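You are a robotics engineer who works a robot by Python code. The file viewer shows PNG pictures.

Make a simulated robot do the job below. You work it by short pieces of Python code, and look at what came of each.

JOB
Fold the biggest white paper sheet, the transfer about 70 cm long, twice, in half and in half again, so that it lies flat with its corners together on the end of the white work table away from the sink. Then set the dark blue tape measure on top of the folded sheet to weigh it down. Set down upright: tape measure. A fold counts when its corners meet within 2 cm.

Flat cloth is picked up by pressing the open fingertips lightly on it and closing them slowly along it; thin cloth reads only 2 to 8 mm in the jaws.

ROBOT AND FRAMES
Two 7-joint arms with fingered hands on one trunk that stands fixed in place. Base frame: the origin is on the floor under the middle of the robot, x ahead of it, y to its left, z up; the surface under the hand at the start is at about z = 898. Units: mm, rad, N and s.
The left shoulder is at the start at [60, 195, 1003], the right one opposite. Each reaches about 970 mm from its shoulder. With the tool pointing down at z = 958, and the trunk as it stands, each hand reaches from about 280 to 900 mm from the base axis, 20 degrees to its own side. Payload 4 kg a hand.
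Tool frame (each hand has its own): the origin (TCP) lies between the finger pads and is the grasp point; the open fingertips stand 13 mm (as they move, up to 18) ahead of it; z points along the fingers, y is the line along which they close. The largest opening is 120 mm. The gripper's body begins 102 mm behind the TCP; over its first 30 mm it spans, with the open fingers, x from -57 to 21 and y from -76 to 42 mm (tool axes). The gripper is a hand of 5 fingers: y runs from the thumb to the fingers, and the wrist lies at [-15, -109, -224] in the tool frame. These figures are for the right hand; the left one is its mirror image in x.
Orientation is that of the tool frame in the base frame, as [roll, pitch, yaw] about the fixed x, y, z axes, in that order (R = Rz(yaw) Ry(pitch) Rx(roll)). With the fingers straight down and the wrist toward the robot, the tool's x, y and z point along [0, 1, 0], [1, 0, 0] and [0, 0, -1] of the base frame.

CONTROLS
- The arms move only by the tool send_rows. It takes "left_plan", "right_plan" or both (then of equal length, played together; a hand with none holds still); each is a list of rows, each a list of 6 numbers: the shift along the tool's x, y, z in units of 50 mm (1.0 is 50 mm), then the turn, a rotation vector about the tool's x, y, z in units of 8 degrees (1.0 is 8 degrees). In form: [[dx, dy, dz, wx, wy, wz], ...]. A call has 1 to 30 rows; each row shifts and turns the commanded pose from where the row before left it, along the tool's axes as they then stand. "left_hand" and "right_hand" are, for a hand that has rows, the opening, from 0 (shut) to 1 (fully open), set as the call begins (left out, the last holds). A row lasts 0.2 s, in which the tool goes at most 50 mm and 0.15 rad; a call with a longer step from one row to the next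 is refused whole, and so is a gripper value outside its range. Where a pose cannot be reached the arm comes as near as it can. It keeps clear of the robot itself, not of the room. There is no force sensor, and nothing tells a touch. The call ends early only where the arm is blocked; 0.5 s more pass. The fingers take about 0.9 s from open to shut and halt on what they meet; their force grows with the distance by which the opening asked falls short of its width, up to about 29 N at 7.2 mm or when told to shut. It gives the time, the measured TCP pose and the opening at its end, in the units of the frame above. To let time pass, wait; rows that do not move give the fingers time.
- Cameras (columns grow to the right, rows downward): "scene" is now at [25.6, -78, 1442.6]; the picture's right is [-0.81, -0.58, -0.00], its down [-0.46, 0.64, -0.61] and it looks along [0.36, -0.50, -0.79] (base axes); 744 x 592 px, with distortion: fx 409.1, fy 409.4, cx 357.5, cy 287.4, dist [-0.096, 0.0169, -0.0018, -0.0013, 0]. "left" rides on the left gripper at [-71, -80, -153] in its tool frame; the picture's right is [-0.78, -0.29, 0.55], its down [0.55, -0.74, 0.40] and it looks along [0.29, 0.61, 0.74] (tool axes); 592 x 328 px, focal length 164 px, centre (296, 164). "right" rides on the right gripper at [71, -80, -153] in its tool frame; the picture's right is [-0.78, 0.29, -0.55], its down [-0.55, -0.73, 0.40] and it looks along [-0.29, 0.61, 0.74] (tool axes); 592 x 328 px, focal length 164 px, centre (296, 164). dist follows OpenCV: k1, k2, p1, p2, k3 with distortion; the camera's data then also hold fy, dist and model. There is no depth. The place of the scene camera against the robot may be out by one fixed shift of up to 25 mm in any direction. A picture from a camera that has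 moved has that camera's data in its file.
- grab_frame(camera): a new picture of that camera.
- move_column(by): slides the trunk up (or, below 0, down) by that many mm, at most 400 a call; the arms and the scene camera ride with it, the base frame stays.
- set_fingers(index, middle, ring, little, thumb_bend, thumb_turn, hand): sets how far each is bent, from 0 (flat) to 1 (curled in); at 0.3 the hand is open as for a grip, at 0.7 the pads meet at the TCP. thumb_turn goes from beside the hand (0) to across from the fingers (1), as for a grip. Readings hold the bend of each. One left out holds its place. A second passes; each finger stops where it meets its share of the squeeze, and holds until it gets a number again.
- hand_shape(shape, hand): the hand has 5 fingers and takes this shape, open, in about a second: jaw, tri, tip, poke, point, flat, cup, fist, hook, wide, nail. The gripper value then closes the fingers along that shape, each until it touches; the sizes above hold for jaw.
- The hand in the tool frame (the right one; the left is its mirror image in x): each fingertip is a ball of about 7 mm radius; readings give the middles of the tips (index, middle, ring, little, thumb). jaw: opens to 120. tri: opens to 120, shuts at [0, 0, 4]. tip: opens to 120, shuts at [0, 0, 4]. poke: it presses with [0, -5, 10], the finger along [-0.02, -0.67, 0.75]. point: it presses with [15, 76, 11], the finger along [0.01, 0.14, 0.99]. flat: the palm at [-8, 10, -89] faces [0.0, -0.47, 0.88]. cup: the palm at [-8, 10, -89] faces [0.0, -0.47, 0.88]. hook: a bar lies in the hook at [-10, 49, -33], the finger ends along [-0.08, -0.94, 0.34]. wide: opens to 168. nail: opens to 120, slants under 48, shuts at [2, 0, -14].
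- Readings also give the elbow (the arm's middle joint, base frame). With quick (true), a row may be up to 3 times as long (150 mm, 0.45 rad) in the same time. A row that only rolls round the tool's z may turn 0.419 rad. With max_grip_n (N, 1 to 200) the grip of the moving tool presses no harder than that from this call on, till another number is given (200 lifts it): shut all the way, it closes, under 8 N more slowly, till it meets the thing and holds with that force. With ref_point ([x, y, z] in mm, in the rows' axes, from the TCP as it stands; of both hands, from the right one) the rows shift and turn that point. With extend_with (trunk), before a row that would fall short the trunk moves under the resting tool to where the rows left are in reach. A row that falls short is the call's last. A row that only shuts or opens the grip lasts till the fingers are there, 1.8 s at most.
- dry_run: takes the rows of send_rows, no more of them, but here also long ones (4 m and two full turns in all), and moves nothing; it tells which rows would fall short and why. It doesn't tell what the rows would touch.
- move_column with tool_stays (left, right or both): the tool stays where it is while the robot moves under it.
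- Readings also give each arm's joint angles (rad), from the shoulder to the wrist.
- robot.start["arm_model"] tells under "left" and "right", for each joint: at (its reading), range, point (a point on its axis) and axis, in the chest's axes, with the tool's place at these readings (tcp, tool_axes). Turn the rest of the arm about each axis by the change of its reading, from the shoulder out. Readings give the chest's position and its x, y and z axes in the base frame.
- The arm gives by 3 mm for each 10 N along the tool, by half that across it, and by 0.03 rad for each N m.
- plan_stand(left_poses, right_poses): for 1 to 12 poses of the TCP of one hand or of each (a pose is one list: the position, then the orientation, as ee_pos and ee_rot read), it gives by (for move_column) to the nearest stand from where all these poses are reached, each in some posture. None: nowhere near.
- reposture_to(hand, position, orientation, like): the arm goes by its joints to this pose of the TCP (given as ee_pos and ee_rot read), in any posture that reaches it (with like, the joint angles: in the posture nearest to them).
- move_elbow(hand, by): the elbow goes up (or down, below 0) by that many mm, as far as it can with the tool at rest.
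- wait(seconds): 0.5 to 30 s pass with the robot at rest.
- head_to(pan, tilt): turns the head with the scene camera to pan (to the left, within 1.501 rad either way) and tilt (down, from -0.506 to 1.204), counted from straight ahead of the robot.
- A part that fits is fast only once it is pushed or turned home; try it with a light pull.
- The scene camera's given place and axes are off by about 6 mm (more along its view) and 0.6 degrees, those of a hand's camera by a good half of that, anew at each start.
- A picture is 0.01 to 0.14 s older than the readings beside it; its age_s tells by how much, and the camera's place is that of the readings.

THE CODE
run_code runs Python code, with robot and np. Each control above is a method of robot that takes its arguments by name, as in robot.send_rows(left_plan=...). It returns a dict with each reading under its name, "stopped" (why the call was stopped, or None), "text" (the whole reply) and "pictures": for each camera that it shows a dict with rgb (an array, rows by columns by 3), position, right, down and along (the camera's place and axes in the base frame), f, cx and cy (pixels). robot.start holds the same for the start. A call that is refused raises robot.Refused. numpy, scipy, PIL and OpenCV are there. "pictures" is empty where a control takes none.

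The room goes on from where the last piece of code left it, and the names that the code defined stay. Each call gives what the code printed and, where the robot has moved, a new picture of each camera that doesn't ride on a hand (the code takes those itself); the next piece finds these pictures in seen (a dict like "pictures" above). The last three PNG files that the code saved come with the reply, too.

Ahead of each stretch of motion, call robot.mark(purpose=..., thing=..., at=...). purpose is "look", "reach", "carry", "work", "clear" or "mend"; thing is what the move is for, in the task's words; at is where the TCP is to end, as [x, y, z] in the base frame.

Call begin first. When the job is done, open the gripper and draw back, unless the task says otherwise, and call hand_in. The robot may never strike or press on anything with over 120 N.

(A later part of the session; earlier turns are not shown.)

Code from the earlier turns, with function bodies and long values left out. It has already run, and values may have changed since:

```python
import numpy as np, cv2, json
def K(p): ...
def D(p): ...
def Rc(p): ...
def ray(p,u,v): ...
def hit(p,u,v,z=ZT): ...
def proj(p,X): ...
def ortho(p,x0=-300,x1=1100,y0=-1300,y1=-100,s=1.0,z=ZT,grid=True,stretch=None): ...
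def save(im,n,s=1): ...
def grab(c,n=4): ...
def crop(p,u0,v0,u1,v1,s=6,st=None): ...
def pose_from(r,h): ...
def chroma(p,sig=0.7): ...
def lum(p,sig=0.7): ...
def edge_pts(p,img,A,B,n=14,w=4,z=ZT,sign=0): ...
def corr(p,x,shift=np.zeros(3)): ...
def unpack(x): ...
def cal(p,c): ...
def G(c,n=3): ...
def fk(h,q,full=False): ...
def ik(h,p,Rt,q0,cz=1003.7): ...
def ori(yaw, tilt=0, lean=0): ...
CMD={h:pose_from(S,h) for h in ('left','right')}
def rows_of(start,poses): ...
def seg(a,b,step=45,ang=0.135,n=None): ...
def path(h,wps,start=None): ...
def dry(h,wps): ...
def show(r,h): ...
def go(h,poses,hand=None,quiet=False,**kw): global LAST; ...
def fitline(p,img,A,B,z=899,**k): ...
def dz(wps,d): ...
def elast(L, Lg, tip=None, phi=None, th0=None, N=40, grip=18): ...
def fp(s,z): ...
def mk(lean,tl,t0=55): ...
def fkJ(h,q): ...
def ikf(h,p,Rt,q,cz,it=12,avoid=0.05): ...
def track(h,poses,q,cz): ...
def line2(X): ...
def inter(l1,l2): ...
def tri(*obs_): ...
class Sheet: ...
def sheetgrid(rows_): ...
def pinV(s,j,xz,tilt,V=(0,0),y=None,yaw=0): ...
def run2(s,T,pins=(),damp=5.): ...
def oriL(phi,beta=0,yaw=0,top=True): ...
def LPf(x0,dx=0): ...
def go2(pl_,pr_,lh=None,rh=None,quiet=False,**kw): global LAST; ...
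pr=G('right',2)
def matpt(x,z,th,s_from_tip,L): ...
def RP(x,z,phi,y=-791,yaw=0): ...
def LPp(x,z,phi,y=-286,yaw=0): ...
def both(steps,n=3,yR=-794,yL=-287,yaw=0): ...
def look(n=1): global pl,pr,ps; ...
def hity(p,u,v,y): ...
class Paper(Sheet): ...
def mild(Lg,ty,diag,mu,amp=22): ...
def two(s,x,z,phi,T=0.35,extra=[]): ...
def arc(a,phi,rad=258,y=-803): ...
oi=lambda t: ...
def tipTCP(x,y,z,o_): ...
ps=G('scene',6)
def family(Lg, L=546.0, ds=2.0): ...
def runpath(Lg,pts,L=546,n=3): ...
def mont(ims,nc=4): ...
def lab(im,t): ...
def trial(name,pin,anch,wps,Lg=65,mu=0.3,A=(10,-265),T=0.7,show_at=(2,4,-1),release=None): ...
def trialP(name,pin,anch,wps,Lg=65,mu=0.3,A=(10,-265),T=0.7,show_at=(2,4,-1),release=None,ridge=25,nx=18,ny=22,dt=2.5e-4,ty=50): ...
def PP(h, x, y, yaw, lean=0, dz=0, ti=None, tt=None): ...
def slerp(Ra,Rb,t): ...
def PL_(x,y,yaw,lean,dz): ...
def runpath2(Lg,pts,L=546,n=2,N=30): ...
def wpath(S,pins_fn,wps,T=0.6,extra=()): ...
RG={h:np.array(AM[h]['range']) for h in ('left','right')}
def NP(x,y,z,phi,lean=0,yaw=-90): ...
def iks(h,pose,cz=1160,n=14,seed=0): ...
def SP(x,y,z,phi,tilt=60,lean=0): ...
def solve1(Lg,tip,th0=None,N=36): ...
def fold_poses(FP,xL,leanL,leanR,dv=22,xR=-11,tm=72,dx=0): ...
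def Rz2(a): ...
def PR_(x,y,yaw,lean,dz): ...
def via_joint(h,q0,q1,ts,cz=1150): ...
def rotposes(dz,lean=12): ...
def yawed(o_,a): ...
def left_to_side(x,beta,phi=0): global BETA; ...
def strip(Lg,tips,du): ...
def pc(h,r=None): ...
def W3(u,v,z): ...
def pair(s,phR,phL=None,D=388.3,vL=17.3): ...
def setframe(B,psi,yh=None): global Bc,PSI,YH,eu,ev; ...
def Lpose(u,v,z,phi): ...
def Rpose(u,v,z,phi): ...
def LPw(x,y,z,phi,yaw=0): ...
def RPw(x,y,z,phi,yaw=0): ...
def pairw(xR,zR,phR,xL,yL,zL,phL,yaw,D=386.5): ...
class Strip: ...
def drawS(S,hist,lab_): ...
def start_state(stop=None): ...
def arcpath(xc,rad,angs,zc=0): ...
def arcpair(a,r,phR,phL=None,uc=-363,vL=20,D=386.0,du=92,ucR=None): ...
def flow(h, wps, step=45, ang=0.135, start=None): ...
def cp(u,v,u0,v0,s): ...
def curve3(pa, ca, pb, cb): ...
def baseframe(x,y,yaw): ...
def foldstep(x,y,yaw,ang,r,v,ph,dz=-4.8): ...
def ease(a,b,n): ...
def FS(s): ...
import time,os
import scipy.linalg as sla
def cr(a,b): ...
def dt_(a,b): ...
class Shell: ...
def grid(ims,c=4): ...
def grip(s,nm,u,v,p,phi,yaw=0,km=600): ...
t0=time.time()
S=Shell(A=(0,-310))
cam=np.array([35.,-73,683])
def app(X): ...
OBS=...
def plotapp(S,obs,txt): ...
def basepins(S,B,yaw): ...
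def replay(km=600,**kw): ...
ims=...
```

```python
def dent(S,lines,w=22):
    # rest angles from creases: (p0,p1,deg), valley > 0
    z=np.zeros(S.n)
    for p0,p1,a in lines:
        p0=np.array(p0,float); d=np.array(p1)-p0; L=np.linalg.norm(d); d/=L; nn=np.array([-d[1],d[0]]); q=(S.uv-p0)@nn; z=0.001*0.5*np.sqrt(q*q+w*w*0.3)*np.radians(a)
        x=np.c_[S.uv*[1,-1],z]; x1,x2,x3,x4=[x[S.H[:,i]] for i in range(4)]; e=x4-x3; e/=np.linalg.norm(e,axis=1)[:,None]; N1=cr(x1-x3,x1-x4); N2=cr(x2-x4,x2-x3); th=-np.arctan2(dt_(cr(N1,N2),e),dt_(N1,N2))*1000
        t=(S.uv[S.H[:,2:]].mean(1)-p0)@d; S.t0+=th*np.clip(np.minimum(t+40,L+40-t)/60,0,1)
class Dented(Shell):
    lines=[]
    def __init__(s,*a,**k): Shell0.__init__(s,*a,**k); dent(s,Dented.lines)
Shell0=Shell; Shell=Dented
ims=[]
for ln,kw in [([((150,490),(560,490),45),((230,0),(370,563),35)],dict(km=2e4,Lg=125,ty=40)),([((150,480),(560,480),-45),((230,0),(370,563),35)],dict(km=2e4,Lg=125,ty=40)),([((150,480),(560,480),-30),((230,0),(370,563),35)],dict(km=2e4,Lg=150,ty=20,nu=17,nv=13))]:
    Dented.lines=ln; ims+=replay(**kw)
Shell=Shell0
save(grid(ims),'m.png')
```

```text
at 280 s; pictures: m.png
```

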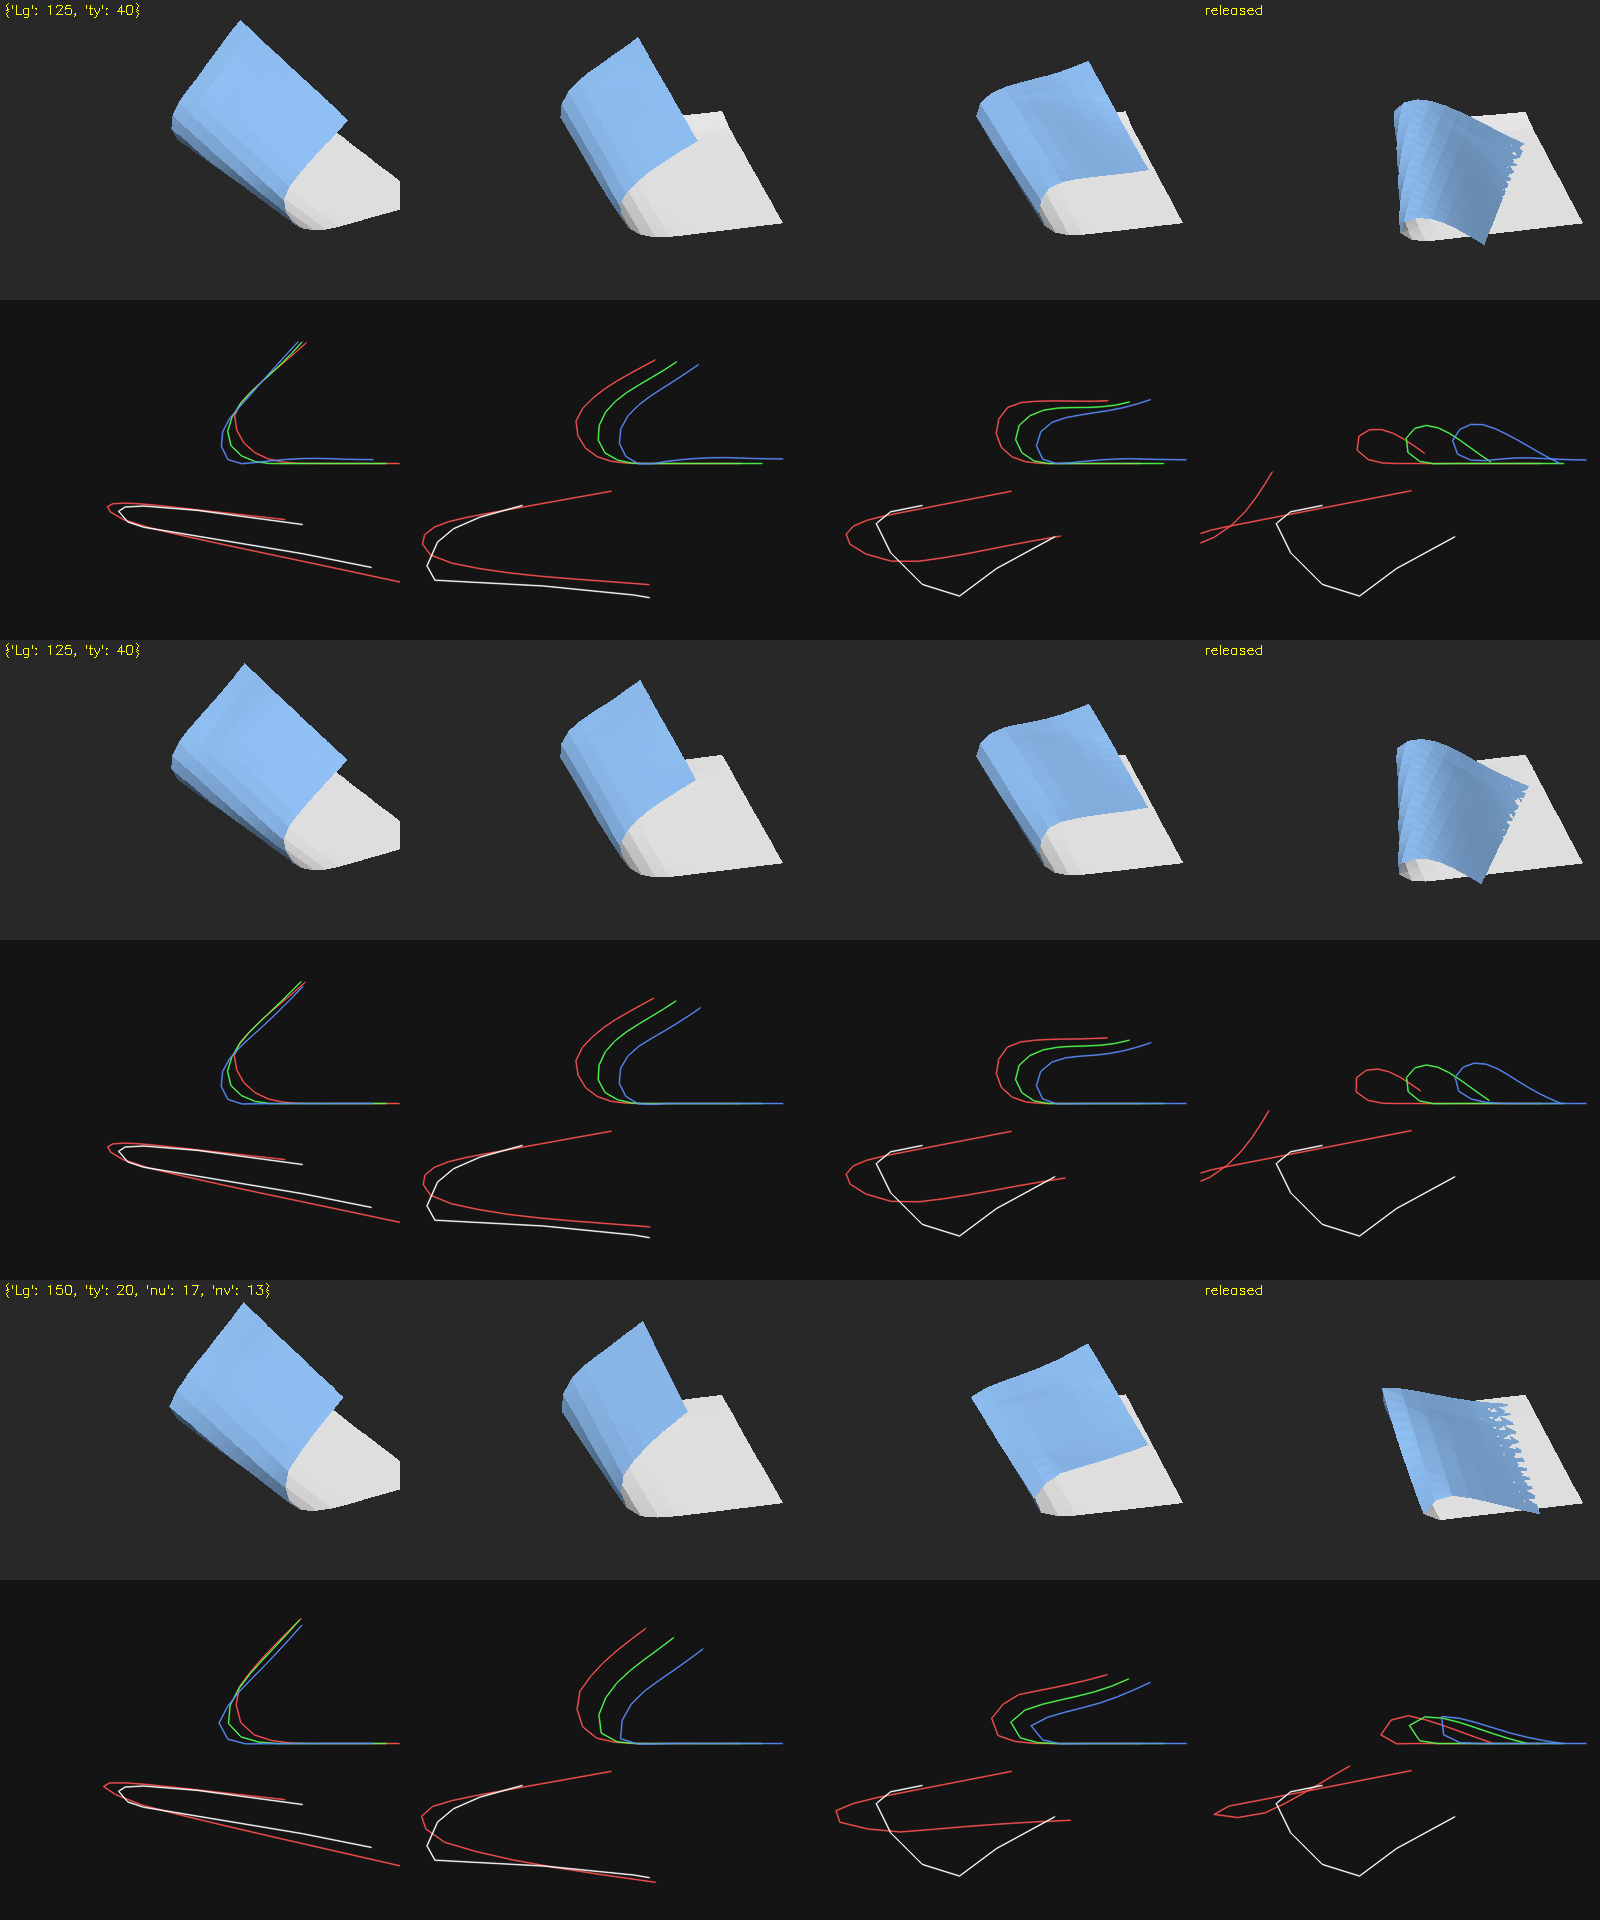

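```python
import copy
def carry(v0=320,km=3e4,phmax=125,zend=10,**kw):
    S=Shell(A=(0,-310),**kw); S.pin('t',530,20); S.pin('i',660,20); ims=[]; aend=np.pi-np.arcsin(zend/333)
    for k in range(1,131):
        a=aend*min(k,120)/120; p=np.array([350-333*np.cos(a),-310-v0,333*np.sin(a)]); ph=min(phmax,32+np.degrees(a)*0.95); f=np.radians(ph)
        S.pin('R',17,v0,p); S.pin('Rm',1,v0,p-16*np.array([np.cos(f),0,-np.sin(f)]),km); S.step()
        if k in (60,100,130): ims.append(S.draw('%d %s'%(np.degrees(a),kw if k==60 else ''))); print(k,S.corners()[[0,3]].tolist(),(S.pf['t']+S.pf['i']).round(2),S.pf['i'].round(2),(S.pf['R']+S.pf['Rm']).round(2))
    S2=copy.deepcopy(S); del S2.pins['t'],S2.pins['i']
    for k in range(50): S2.step()
    ims.append(S2.draw('free base')); print('free',S2.corners().tolist(),np.degrees(np.abs(S.t0).max()).round()); return S,ims
ims=[]
for kw in [dict(Lg=125,ty=30,mu=0.2),dict(Lg=125,ty=30,mu=0.2,km=2e3),dict(Lg=125,ty=30,mu=0.2,zend=70,phmax=145)]:
    S,i_=carry(**kw); ims+=i_
save(grid(ims),'m.png')
```

```text
60 [[301.0, -313.0, 341.0], [386.0, -869.0, 350.0]] [-0.   -0.09 -0.  ] [-0.    0.11 -0.  ] [-0.14  0.11 -0.38]
100 [[626.0, -309.0, 197.0], [666.0, -870.0, 159.0]] [ 0.1  -0.12 -0.  ] [ 0.05  0.13 -0.  ] [-0.12  0.17 -0.07]
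130 [[695.0, -309.0, 2.0], [702.0, -871.0, 14.0]] [ 0.07 -0.3  -0.  ] [ 0.03 -0.08 -0.  ] [ 0.05  0.24 -0.11]
free [[696.0, -310.0, -0.0], [711.0, -325.0, -0.0], [695.0, -887.0, -0.0], [701.0, -872.0, 17.0]] 95.0
60 [[296.0, -312.0, 337.0], [384.0, -868.0, 351.0]] [-0.   -0.09 -0.  ] [-0.    0.13 -0.  ] [-0.14  0.11 -0.37]
100 [[628.0, -308.0, 182.0], [671.0, -865.0, 132.0]] [ 0.1  -0.13 -0.  ] [ 0.05  0.14 -0.  ] [-0.12  0.17 -0.08]
130 [[689.0, -307.0, -0.0], [707.0, -870.0, -0.0]] [ 0.09 -0.26 -0.  ] [ 0.04  0.02 -0.  ] [ 0.04  0.21 -0.11]
free [[692.0, -309.0, 0.0], [713.0, -328.0, -0.0], [699.0, -890.0, -0.0], [705.0, -872.0, -0.0]] 85.0
60 [[271.0, -312.0, 336.0], [351.0, -870.0, 352.0]] [-0.02 -0.09 -0.  ] [-0.01  0.09 -0.  ] [-0.11  0.11 -0.41]
100 [[598.0, -309.0, 226.0], [644.0, -868.0, 188.0]] [ 0.1  -0.12 -0.  ] [ 0.04  0.13 -0.  ] [-0.16  0.16 -0.1 ]
130 [[683.0, -309.0, 61.0], [700.0, -871.0, 71.0]] [ 0.1  -0.21 -0.  ] [ 0.05  0.05 -0.  ] [ 0.04  0.19 -0.1 ]
free [[685.0, -309.0, 68.0], [717.0, -331.0, -0.0], [697.0, -894.0, -0.0], [699.0, -872.0, 66.0]] 71.0
at 280 s; pictures: m.png
```

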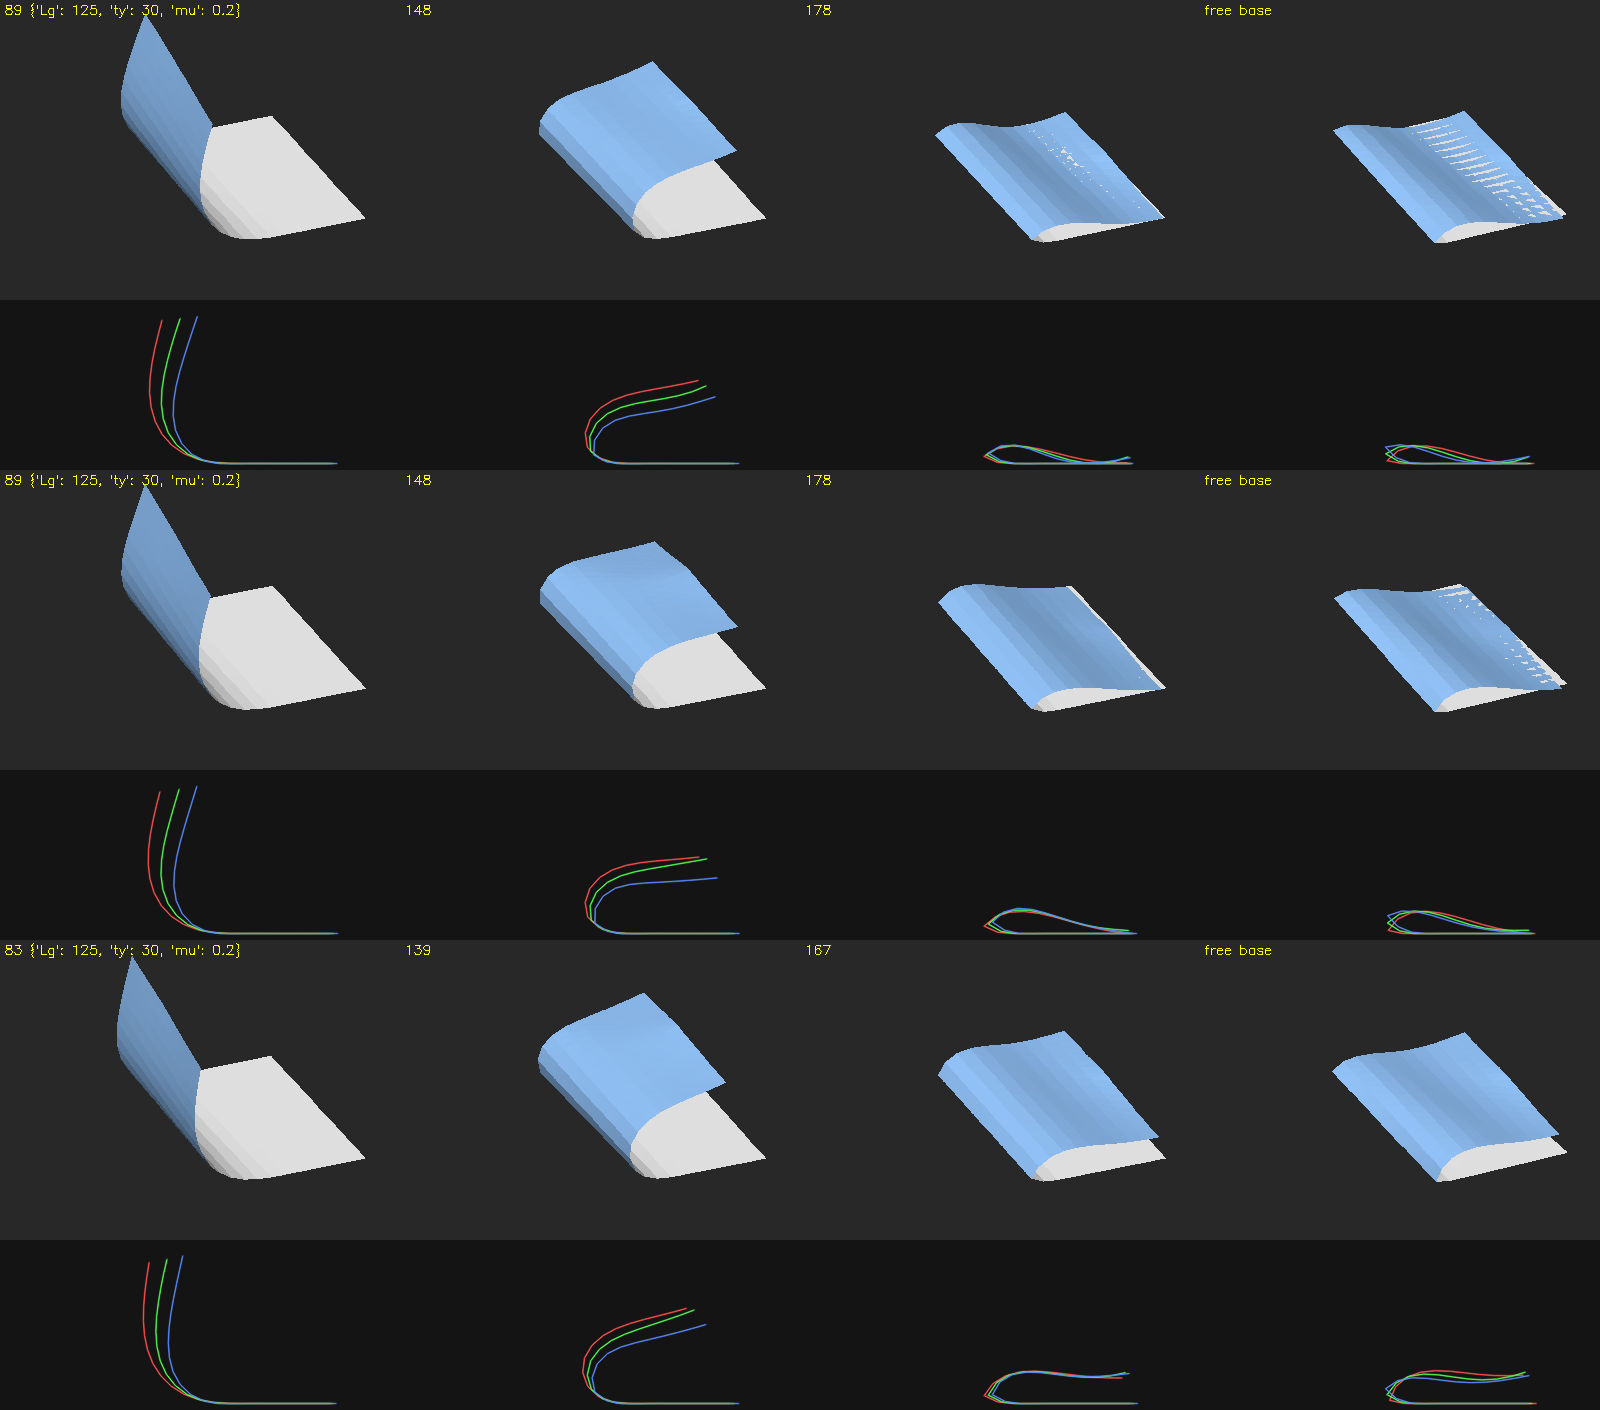

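```python
def arcR(xe,y0,a,ph,r=333): 
    a=np.radians(a); return RPw(xe-350.5-r*np.cos(a),y0,r*np.sin(a),ph,0)
for LEAN in (30,45):
  for xe in (560,600,640,690):
    for y0 in (-620,-660,-700):
        s=iks('right',RPw(xe-684,y0,-3,32,0),1153,n=6); best=None
        for m,q,pts in s[:3]:
            P=[arcR(xe,y0,a,min(120,32+a*0.9)) for a in np.arange(0,179,5.)]; tr=track('right',P,q,1153)
            if len(tr)==len(P) and tr[-1][1]<1:
                mg=min(np.minimum(t[0]-RG['right'][:,0],RG['right'][:,1]-t[0]).min() for t in tr); ph=120; q2=tr[-1][0]
                while ph<160:
                    q2,e,_=ikf('right',*arcR(xe,y0,178,ph+5),q2,1153,10)
                    if e>0.5 or q2[3]<0.25: break
                    ph+=5
                if best is None or mg>best[0]: best=(round(mg,2),ph,q.round(2).tolist())
        print(LEAN,xe,y0,len(s),best)
LEAN=30
```

```text
30 560 -620 0 None
30 560 -660 1 (np.float64(0.13), 145, [-0.35, -1.23, -2.28, 1.19, 0.91, 1.66, -2.63])
30 560 -700 1 (np.float64(0.22), 140, [-0.44, -1.25, -2.28, 1.05, 0.94, 1.67, -2.55])
30 600 -620 0 None
30 600 -660 0 None
30 600 -700 0 None
30 640 -620 0 None
30 640 -660 0 None
30 640 -700 0 None
30 690 -620 0 None
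30 690 -660 0 None
30 690 -700 0 None
45 560 -620 0 None
45 560 -660 0 None
45 560 -700 0 None
45 600 -620 0 None
45 600 -660 0 None
45 600 -700 0 None
45 640 -620 0 None
45 640 -660 0 None
45 640 -700 0 None
45 690 -620 0 None
45 690 -660 0 None
45 690 -700 0 None
at 280 s; pictures: none, as the robot has not moved
```

```python
print(np.array(RG['right']).round(2).tolist())
for LEAN in (30,45):
  for xe in (600,645,690):
    for y0 in (-620,-680,-740):
        q=np.array([0.68,1.07,0.49,0.74,-1.19,1.19,-0.46]); q,e,_=ikf('right',*arcR(xe,y0,178,110),q,1153,30)
        A_=np.arange(178,-1,-4.); P=[arcR(xe,y0,a,min(110,32+a*0.9)) for a in A_]; tr=track('right',P,q,1153)
        print(LEAN,xe,y0,round(e,1),A_[len(tr)-1],round(tr[-1][1],1),tr[-1][0].round(2),tr[-1][2][3].round(),tr[-1][2][5].round())
LEAN=30
```

```text
[[-2.25, 2.25], [-1.47, 2.06], [-2.57, 2.57], [0.03, 2.57], [-2.86, 2.86], [-2.01, 2.01], [-3.0, 3.0]]
30 600 -620 0.0 2.0 1.9 [-0.01 -1.47 -1.75  1.57  0.42  1.29 -2.45] [-291. -243. 1168.] [-313. -519.  940.]
30 600 -680 0.0 2.0 0.0 [-0.25 -1.28 -2.    1.34  0.72  1.43 -2.56] [-263. -335. 1195.] [-313. -579.  938.]
30 600 -740 0.0 2.0 2.3 [ 2.16  1.04 -0.14  1.05  1.75  2.01 -2.64] [-123. -494. 1201.] [-313. -639.  938.]
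30 645 -620 0.0 2.0 1.8 [-0.01 -1.47 -1.74  1.69  0.43  1.17 -2.49] [-291. -243. 1168.] [-268. -519.  940.]
30 645 -680 0.0 2.0 0.0 [-0.28 -1.22 -2.04  1.46  0.8   1.36 -2.66] [-255. -347. 1209.] [-268. -579.  938.]
30 645 -740 0.0 2.0 0.0 [ 2.09  0.97 -0.15  1.2   1.75  1.97 -2.72] [ -99. -504. 1220.] [-268. -639.  938.]
30 690 -620 0.0 2.0 2.5 [-0.03 -1.47 -1.73  1.79  0.46  1.06 -2.54] [-290. -249. 1166.] [-223. -519.  941.]
30 690 -680 0.0 2.0 0.0 [-0.33 -1.16 -2.09  1.55  0.9   1.31 -2.76] [-243. -365. 1223.] [-223. -579.  938.]
30 690 -740 20.4 178.0 22.0 [ 0.8   1.27  0.95  0.59 -1.57  0.98 -0.42] [ 320. -435. 1156.] [ 631. -630. 1132.]
45 600 -620 0.0 38.0 10.3 [ 0.37 -1.47 -0.94  2.34 -0.33  0.57 -1.69] [-276. -123. 1242.] [-174. -472. 1223.]
45 600 -680 0.0 30.0 8.2 [ 0.2  -1.47 -1.12  2.09 -0.16  0.62 -1.95] [-289. -180. 1215.] [-214. -531. 1165.]
45 600 -740 0.0 6.0 4.9 [-0.15 -1.47 -1.65  1.46  0.52  1.06 -2.6 ] [-282. -290. 1155.] [-283. -591.  961.]
45 645 -620 0.0 38.0 5.9 [ 0.32 -1.47 -0.92  2.45 -0.49  0.44 -1.49] [-280. -138. 1237.] [-131. -470. 1222.]
45 645 -680 0.0 30.0 6.8 [ 0.16 -1.47 -1.1   2.2  -0.25  0.49 -1.84] [-290. -191. 1212.] [-170. -530. 1163.]
45 645 -740 0.0 6.0 4.6 [-0.16 -1.47 -1.64  1.57  0.55  0.96 -2.66] [-281. -292. 1154.] [-238. -590.  960.]
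45 690 -620 0.0 34.0 10.9 [ 0.27 -1.47 -0.98  2.52 -0.57  0.32 -1.44] [-284. -155. 1229.] [-105. -471. 1193.]
45 690 -680 0.0 26.0 18.3 [ 0.11 -1.47 -1.15  2.25 -0.23  0.39 -1.88] [-291. -210. 1203.] [-138. -533. 1137.]
45 690 -740 0.0 6.0 5.4 [-0.18 -1.47 -1.64  1.66  0.59  0.86 -2.73] [-278. -300. 1151.] [-193. -591.  961.]
at 280 s; pictures: none, as the robot has not moved
```

```python
def phA(a,p0=32,pm=120): return min(pm,p0+a*0.9)
def testarc(xe,y0,p0=32,pm=120):
    w=[RPw(450,y0-20,200,90,-15),RPw(250,y0-30,200,75,0),RPw(80,y0-30,150,55,0),RPw(xe-684-45,y0,60,p0+8,0),RPw(xe-684-42,y0,0,p0,0)]+[arcR(xe,y0,a,phA(a,p0,pm)) for a in (0,12,24,36,48,60,75,90,105,120,135,150,165,178)]
    r=robot.dry_run(right_plan=rows_of(CMD['right'],w)); print(xe,y0,p0,pm,r['text'][:420].replace('\n',' | '))
for a in [(690,-680,32,110),(645,-680,32,120),(600,-680,32,130),(645,-650,32,120),(600,-650,40,130)]: testarc(*a)
```

```text
690 -680 32 110 every row is in reach | right fingertips at the last pose, as now bent (base frame): [[739.0, -680.0, 886.0], [688.0, -658.0, 965.0], [692.0, -666.0, 981.0], [695.0, -674.0, 993.0], [614.0, -678.0, 935.0]]
645 -680 32 120 every row is in reach | right fingertips at the last pose, as now bent (base frame): [[689.0, -680.0, 875.0], [653.0, -658.0, 962.0], [659.0, -666.0, 977.0], [665.0, -674.0, 988.0], [575.0, -678.0, 945.0]]
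600 -680 32 130 every row is in reach | right fingertips at the last pose, as now bent (base frame): [[637.0, -680.0, 865.0], [616.0, -658.0, 957.0], [625.0, -666.0, 970.0], [633.0, -674.0, 981.0], [537.0, -678.0, 954.0]]
645 -650 32 120 every row is in reach | right fingertips at the last pose, as now bent (base frame): [[689.0, -650.0, 875.0], [653.0, -628.0, 962.0], [659.0, -636.0, 977.0], [665.0, -644.0, 988.0], [575.0, -648.0, 945.0]]
600 -650 40 130 every row is in reach | right fingertips at the last pose, as now bent (base frame): [[637.0, -650.0, 865.0], [616.0, -628.0, 957.0], [625.0, -636.0, 971.0], [633.0, -644.0, 981.0], [537.0, -648.0, 954.0]]
at 282 s; pictures: scene
```

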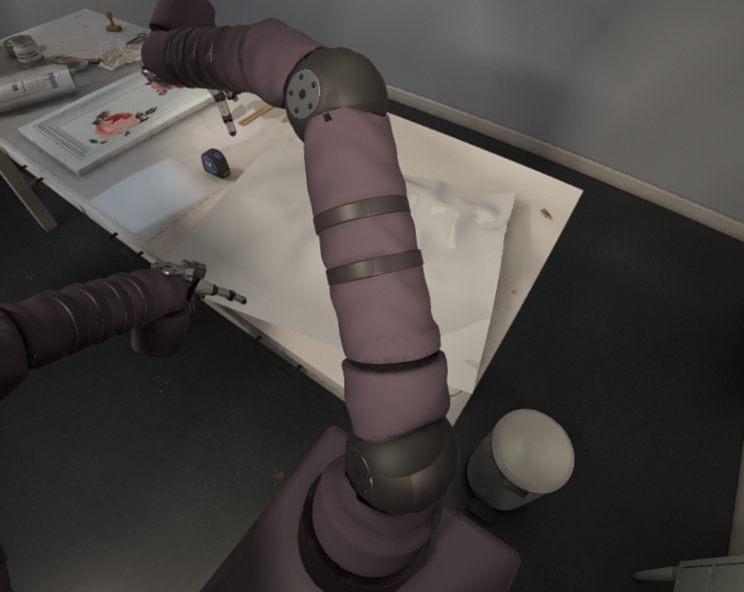

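```python
for z in (0,150,400,800): print(z,hit(ps,636,575,z).round(),hit(ps,680,565,z).round(),hit(ps,743,556,z).round(),hit(ps,535,450,z).round())
save(crop(ps,500,380,744,592,4,(0,140)),'s.png')
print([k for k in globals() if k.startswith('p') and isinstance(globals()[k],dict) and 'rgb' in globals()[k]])
st=robot.start['pictures']; save(np.hstack([cv2.resize(st[c]['rgb'],None,fx=592/st[c]['rgb'].shape[0],fy=592/st[c]['rgb'].shape[0]) for c in ['scene']]),'st.png')
```

```text
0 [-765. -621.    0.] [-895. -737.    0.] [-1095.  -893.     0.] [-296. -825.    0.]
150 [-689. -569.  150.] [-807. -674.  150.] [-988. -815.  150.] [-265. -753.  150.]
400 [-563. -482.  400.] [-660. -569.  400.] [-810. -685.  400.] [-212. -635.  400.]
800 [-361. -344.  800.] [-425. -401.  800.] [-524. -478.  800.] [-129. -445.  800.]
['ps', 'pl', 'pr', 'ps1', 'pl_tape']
at 282 s; pictures: s.png, st.png
```

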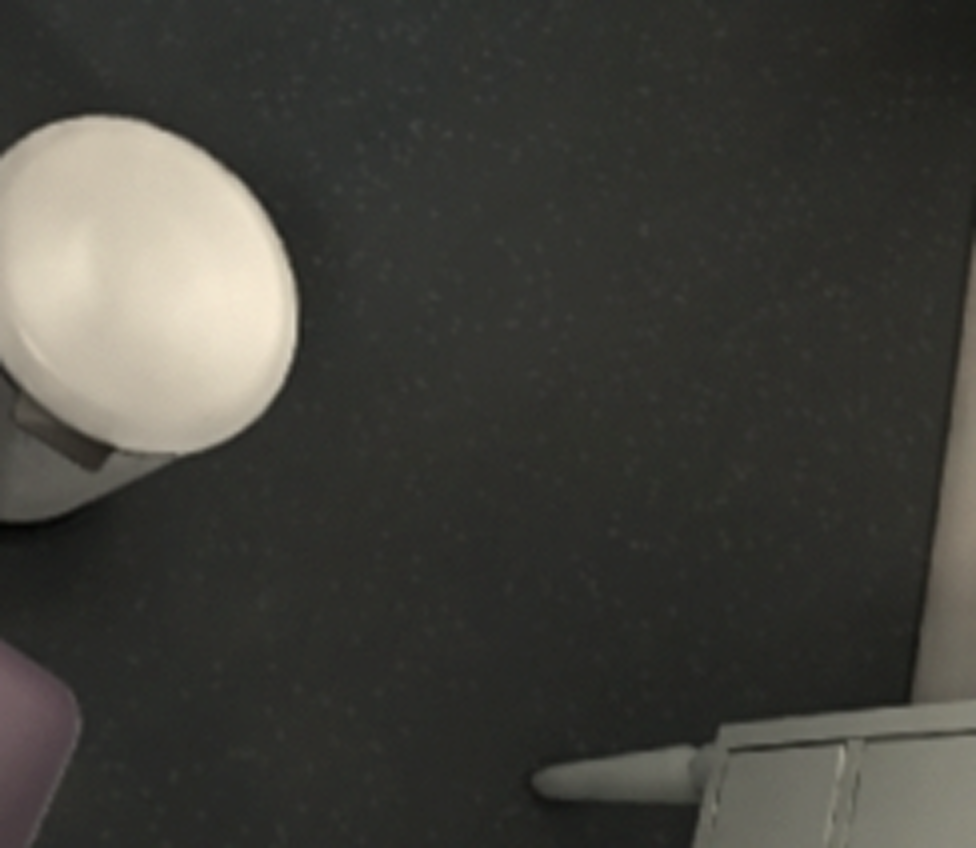

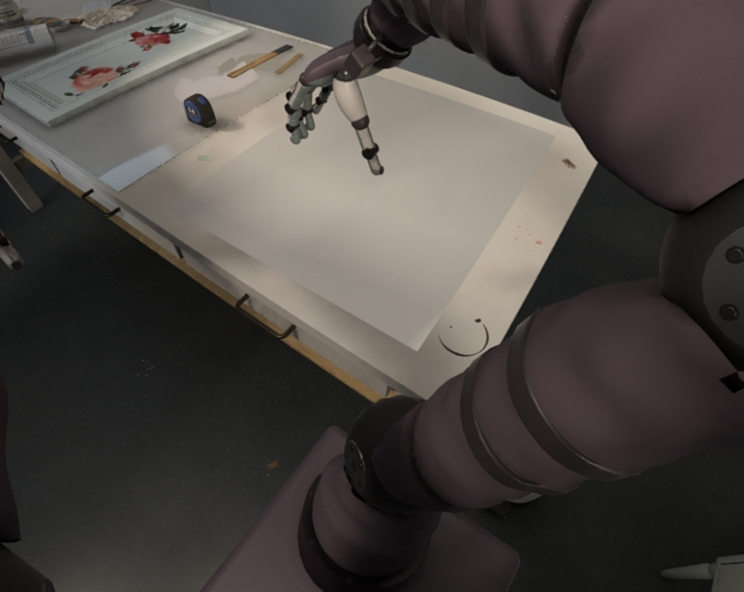

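```python
def family(h,pose,cz=1153,n=40):
    rng=np.random.default_rng(1); rg=RG[h]; out=[]
    for k in range(n):
        q,e,pts=ikf(h,pose[0],pose[1],rng.uniform(rg[:,0],rg[:,1]),cz,30,avoid=0.0)
        if e<1: out.append((q,pts))
    return out
def segd(P,a,b):
    t=np.clip((P-a)@(b-a)/((b-a)@(b-a)),0,1); return np.linalg.norm(P-a-t[:,None]*(b-a),axis=1).min()
xe=625; S=Shell(A=(xe-701,-335),Lg=125,ty=40,mu=0.2); S.pin('t',510,20); S.pin('i',645,20); shapes={}
for k in range(1,121):
    a=k*1.0; p=np.array([xe-350.5-333*np.cos(np.radians(a)),-660,333*np.sin(np.radians(a))]); f=np.radians(phA(a))
    S.pin('R',17,325,p); S.pin('Rm',1,325,p-16*np.array([np.cos(f),0,-np.sin(f)]),3e3); S.step()
    if k%15==0: shapes[k]=S.x+[0,0,899]
for a,X in shapes.items():
    F=family('right',arcR(xe,-660,a,phA(a)),n=30)
    L=sorted([(round(min(segd(X,pts[1],pts[3]),segd(X,pts[3],pts[5]))),pts[3].round().astype(int).tolist(),round(q[1],2)) for q,pts in F],key=lambda t:t[1][0])
    print(a,X[0].round(),L[::max(1,len(L)//5)])
print(F[0][1].round())
```

```text
15 [ -69. -335.  955.] [(220, [-293, -218, 1182], np.float64(-1.45)), (220, [-292, -223, 1189], np.float64(-1.47)), (220, [-160, -379, 1361], np.float64(-0.66)), (220, [-160, -379, 1361], np.float64(-0.66)), (220, [-160, -379, 1361], np.float64(-0.66)), (220, [-160, -379, 1361], np.float64(-0.66)), (217, [-81, -448, 1357], np.float64(0.56)), (217, [-81, -448, 1357], np.float64(0.56)), (216, [-78, -450, 1356], np.float64(0.56))]
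30 [ -41. -334. 1041.] [(187, [-290, -205, 1208], np.float64(-1.47)), (206, [-71, -340, 1449], np.float64(-0.32)), (206, [-42, -361, 1449], np.float64(-0.24)), (206, [-42, -361, 1449], np.float64(-0.24)), (206, [-7, -387, 1443], np.float64(0.2)), (205, [73, -451, 1398], np.float64(-0.41))]
45 [   5. -335. 1118.] [(138, [-287, -246, 1203], np.float64(-1.47)), (152, [-219, -216, 1371], np.float64(-0.96)), (154, [1, -272, 1494], np.float64(-0.25)), (154, [69, -308, 1489], np.float64(-0.14)), (154, [97, -325, 1481], np.float64(0.18)), (154, [98, -326, 1480], np.float64(0.18)), (149, [201, -412, 1395], np.float64(0.59))]
60 [  67. -336. 1177.] [(133, [-257, -330, 1236], np.float64(-1.3)), (137, [-245, -288, 1308], np.float64(-1.13)), (137, [-236, -288, 1324], np.float64(-1.06)), (141, [-136, -223, 1448], np.float64(-0.69)), (133, [203, -271, 1468], np.float64(0.52)), (132, [211, -275, 1463], np.float64(0.53)), (129, [239, -294, 1442], np.float64(0.61))]
75 [ 139. -337. 1216.] [(164, [-184, -384, 1327], np.float64(-0.96)), (165, [-162, -346, 1385], np.float64(-0.78)), (129, [-66, -524, 1125], np.float64(-1.42)), (166, [-26, -230, 1495], np.float64(-0.44)), (145, [227, -208, 1466], np.float64(0.66)), (124, [317, -252, 1390], np.float64(0.9)), (98, [360, -328, 1285], np.float64(1.16))]
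90 [ 226. -337. 1238.] [(198, [-73, -472, 1329], np.float64(-0.82)), (198, [-72, -476, 1324], np.float64(0.83)), (206, [-49, -359, 1448], np.float64(-0.43)), (162, [-10, -537, 1212], np.float64(-1.14)), (205, [70, -252, 1503], np.float64(0.27)), (203, [92, -240, 1503], np.float64(0.3)), (126, [359, -226, 1341], np.float64(1.1))]
105 [ 324. -335. 1235.] [(199, [32, -502, 1326], np.float64(0.76)), (220, [84, -349, 1472], np.float64(-0.03)), (220, [86, -334, 1478], np.float64(-0.02)), (220, [90, -329, 1480], np.float64(0.01)), (220, [96, -332, 1478], np.float64(0.04)), (112, [386, -229, 1287], np.float64(1.25))]
120 [ 420. -334. 1202.] [(218, [100, -467, 1376], np.float64(-0.54)), (220, [107, -437, 1408], np.float64(-0.4)), (221, [124, -423, 1417], np.float64(0.33)), (222, [154, -364, 1450], np.float64(0.21)), (221, [287, -233, 1422], np.float64(0.75))]
[[  60. -138.  997.]
 [  60. -194. 1154.]
 [ 159. -192. 1189.]
 [ 388. -222. 1284.]
 [ 413. -329. 1331.]
 [ 454. -559. 1418.]
 [ 466. -587. 1355.]]
at 282 s; pictures: none, as the robot has not moved
```

```python
print('A',hit(ps,*cp(460,1266,380,140,5),899).round(),'D',[hit(ps,*cp(678,260,380,140,5),z).round().tolist() for z in (899,920,940)])
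print('C',[hit(pr,*cp(907,108,0,120,3.2),z).round().tolist() for z in (899,910)])
save(ortho(ps,-50,900,-1050,-230,1.3,stretch=(70,200)),'o.png')
save(ortho(pr,300,900,-1000,-230,1.3,stretch=(70,220)),'o2.png')
```

```text
A [  27. -428.  899.] D [[177.0, -1002.0, 899.0], [173.0, -973.0, 920.0], [168.0, -946.0, 940.0]]
C [[829.0, -810.0, 899.0], [825.0, -799.0, 910.0]]
at 282 s; pictures: o.png, o2.png
```

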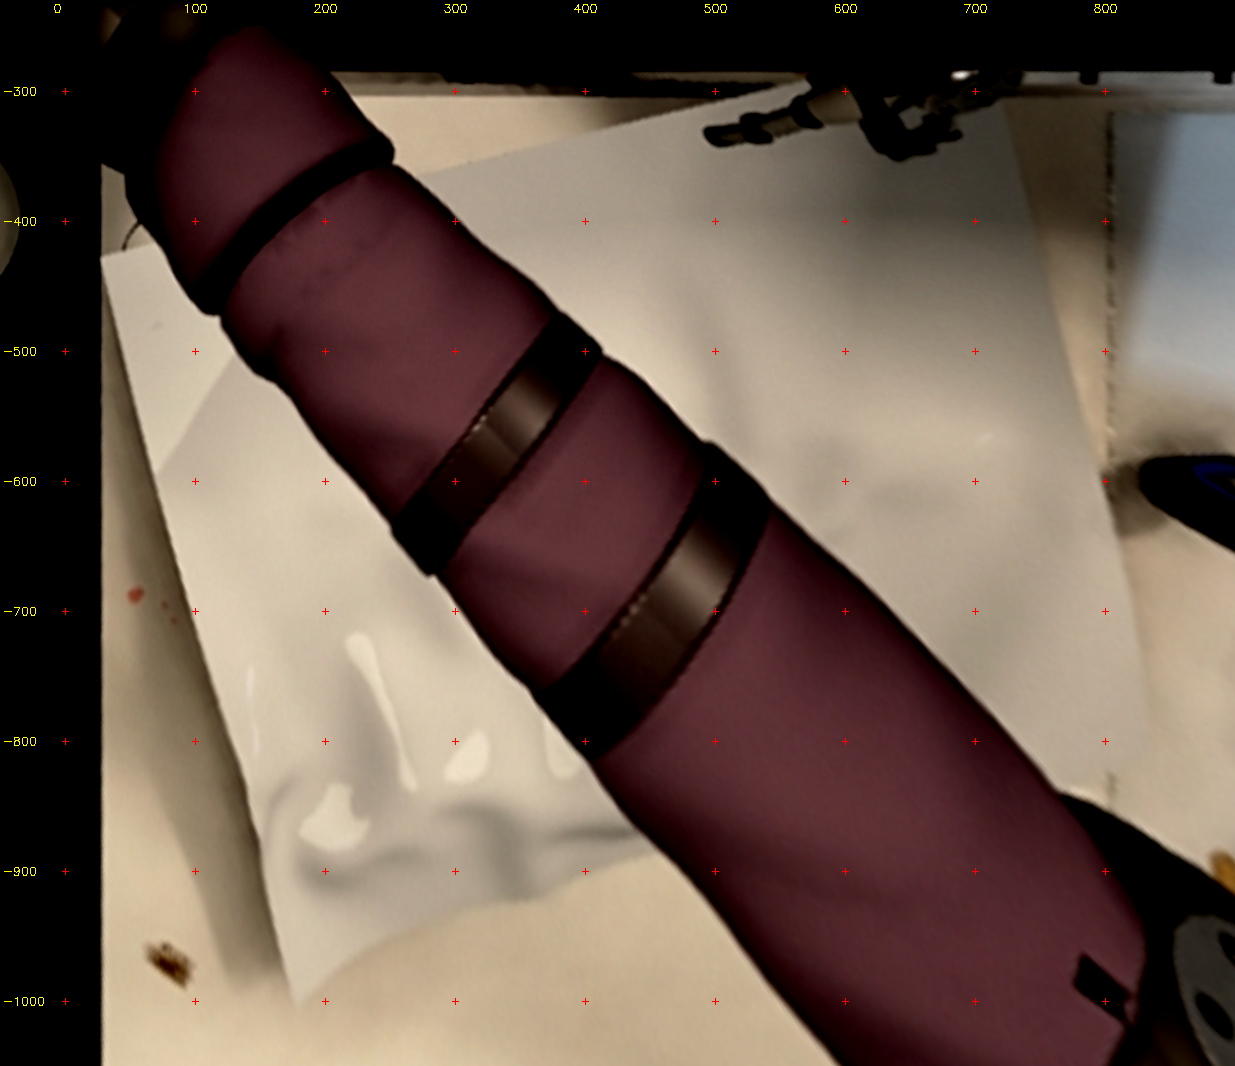

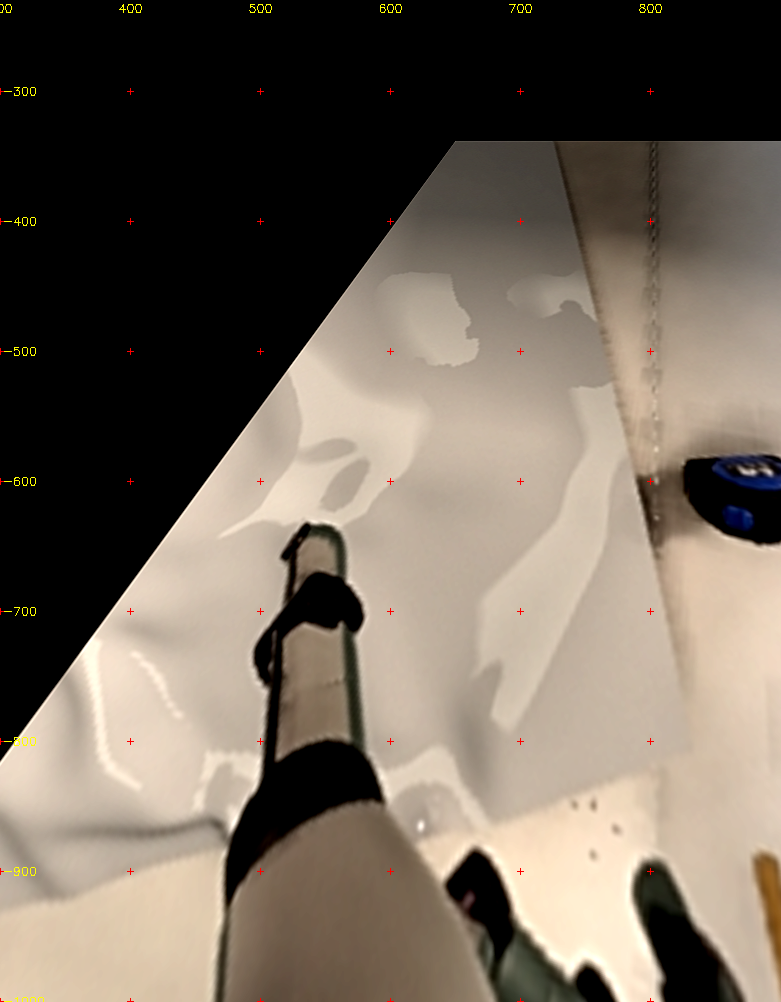

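```python
PL=[PL_(568+(469.8-568)*s,-340.5+(-382.1+340.5)*s,-3.25-14.1*s,45,-5.5) for s in ease(0,1,16)]
tgt=RPw(230,-690,200,78,-8)
K=seg(CMD['right'],tgt,n=200); PR=[K[min(199,int(s*200))] for s in ease(0,1,16)]
r=robot.dry_run(left_plan=rows_of(CMD['left'],PL),right_plan=rows_of(CMD['right'],PR)); print(r['text'][:300])
if 'every row' in r['text']:
    robot.mark(purpose='mend',thing='paper sheet: slide it square, its end over the table end',at=[float(v) for v in PL[-1][0]])
    go2(PL,PR,rh=0.4)
    look(3); save(ortho(ps,-150,850,-1050,-230,1.3,stretch=(70,200)),'o.png')
```

```text
every row is in reach
left fingertips at the last pose, as now bent (base frame): [[533.0, -402.0, 902.0], [476.0, -334.0, 937.0], [479.0, -315.0, 933.0], [483.0, -302.0, 929.0], [404.0, -357.0, 902.0]]
right fingertips at the last pose, as now bent (base frame): [[299.0, -701.0, 1114.0], [218.0, -6
left t 289.4 pos [471.5, -379.0, 907.5] cmd [ 469.9 -379.9  902.4] rot err [-0.53 -0.1  -0.19] w 113.5 stopped None
  bend [0.3, 0.93, 0.95, 0.96, 0.0, 0.96] q [-0.483, 1.197, 0.449, 1.593, 0.557, -0.37, -0.206] elbow [354.4, 64.9, 1306.1] chest z 1152.9
  tips [[(534.8), (-400.6), (906.6)], [(477.1), (-333.3), (941.6)], [(479.0), (-314.4), (936.5)], [(484.5), (-301.5), (932.1)], [(404.5), (-358.5), (907.2)]]
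right t 289.4 pos [234.9, -688.7, 1105.2] cmd [ 233.2 -688.1 1104.7] rot err [0.25 0.08 0.16] w 49.3 stopped None
  bend [0.54, 0.93, 0.95, 0.96, 0.54, 1.0] q [-0.04, -0.677, -1.211, 2.265, -2.698, -0.049, 1.091] elbow [-149.5, -332.2, 1403.7] chest z 1152.9
  tips [[(265.3), (-694.5), (1108.2)], [(220.0), (-665.5), (1154.8)], [(213.1), (-672.6), (1170.6)], [(208.4), (-680.3), (1182.7)], [(204.3), (-685.8), (1095.8)]]
at 290 s; pictures: scene, h.png, o.png
```

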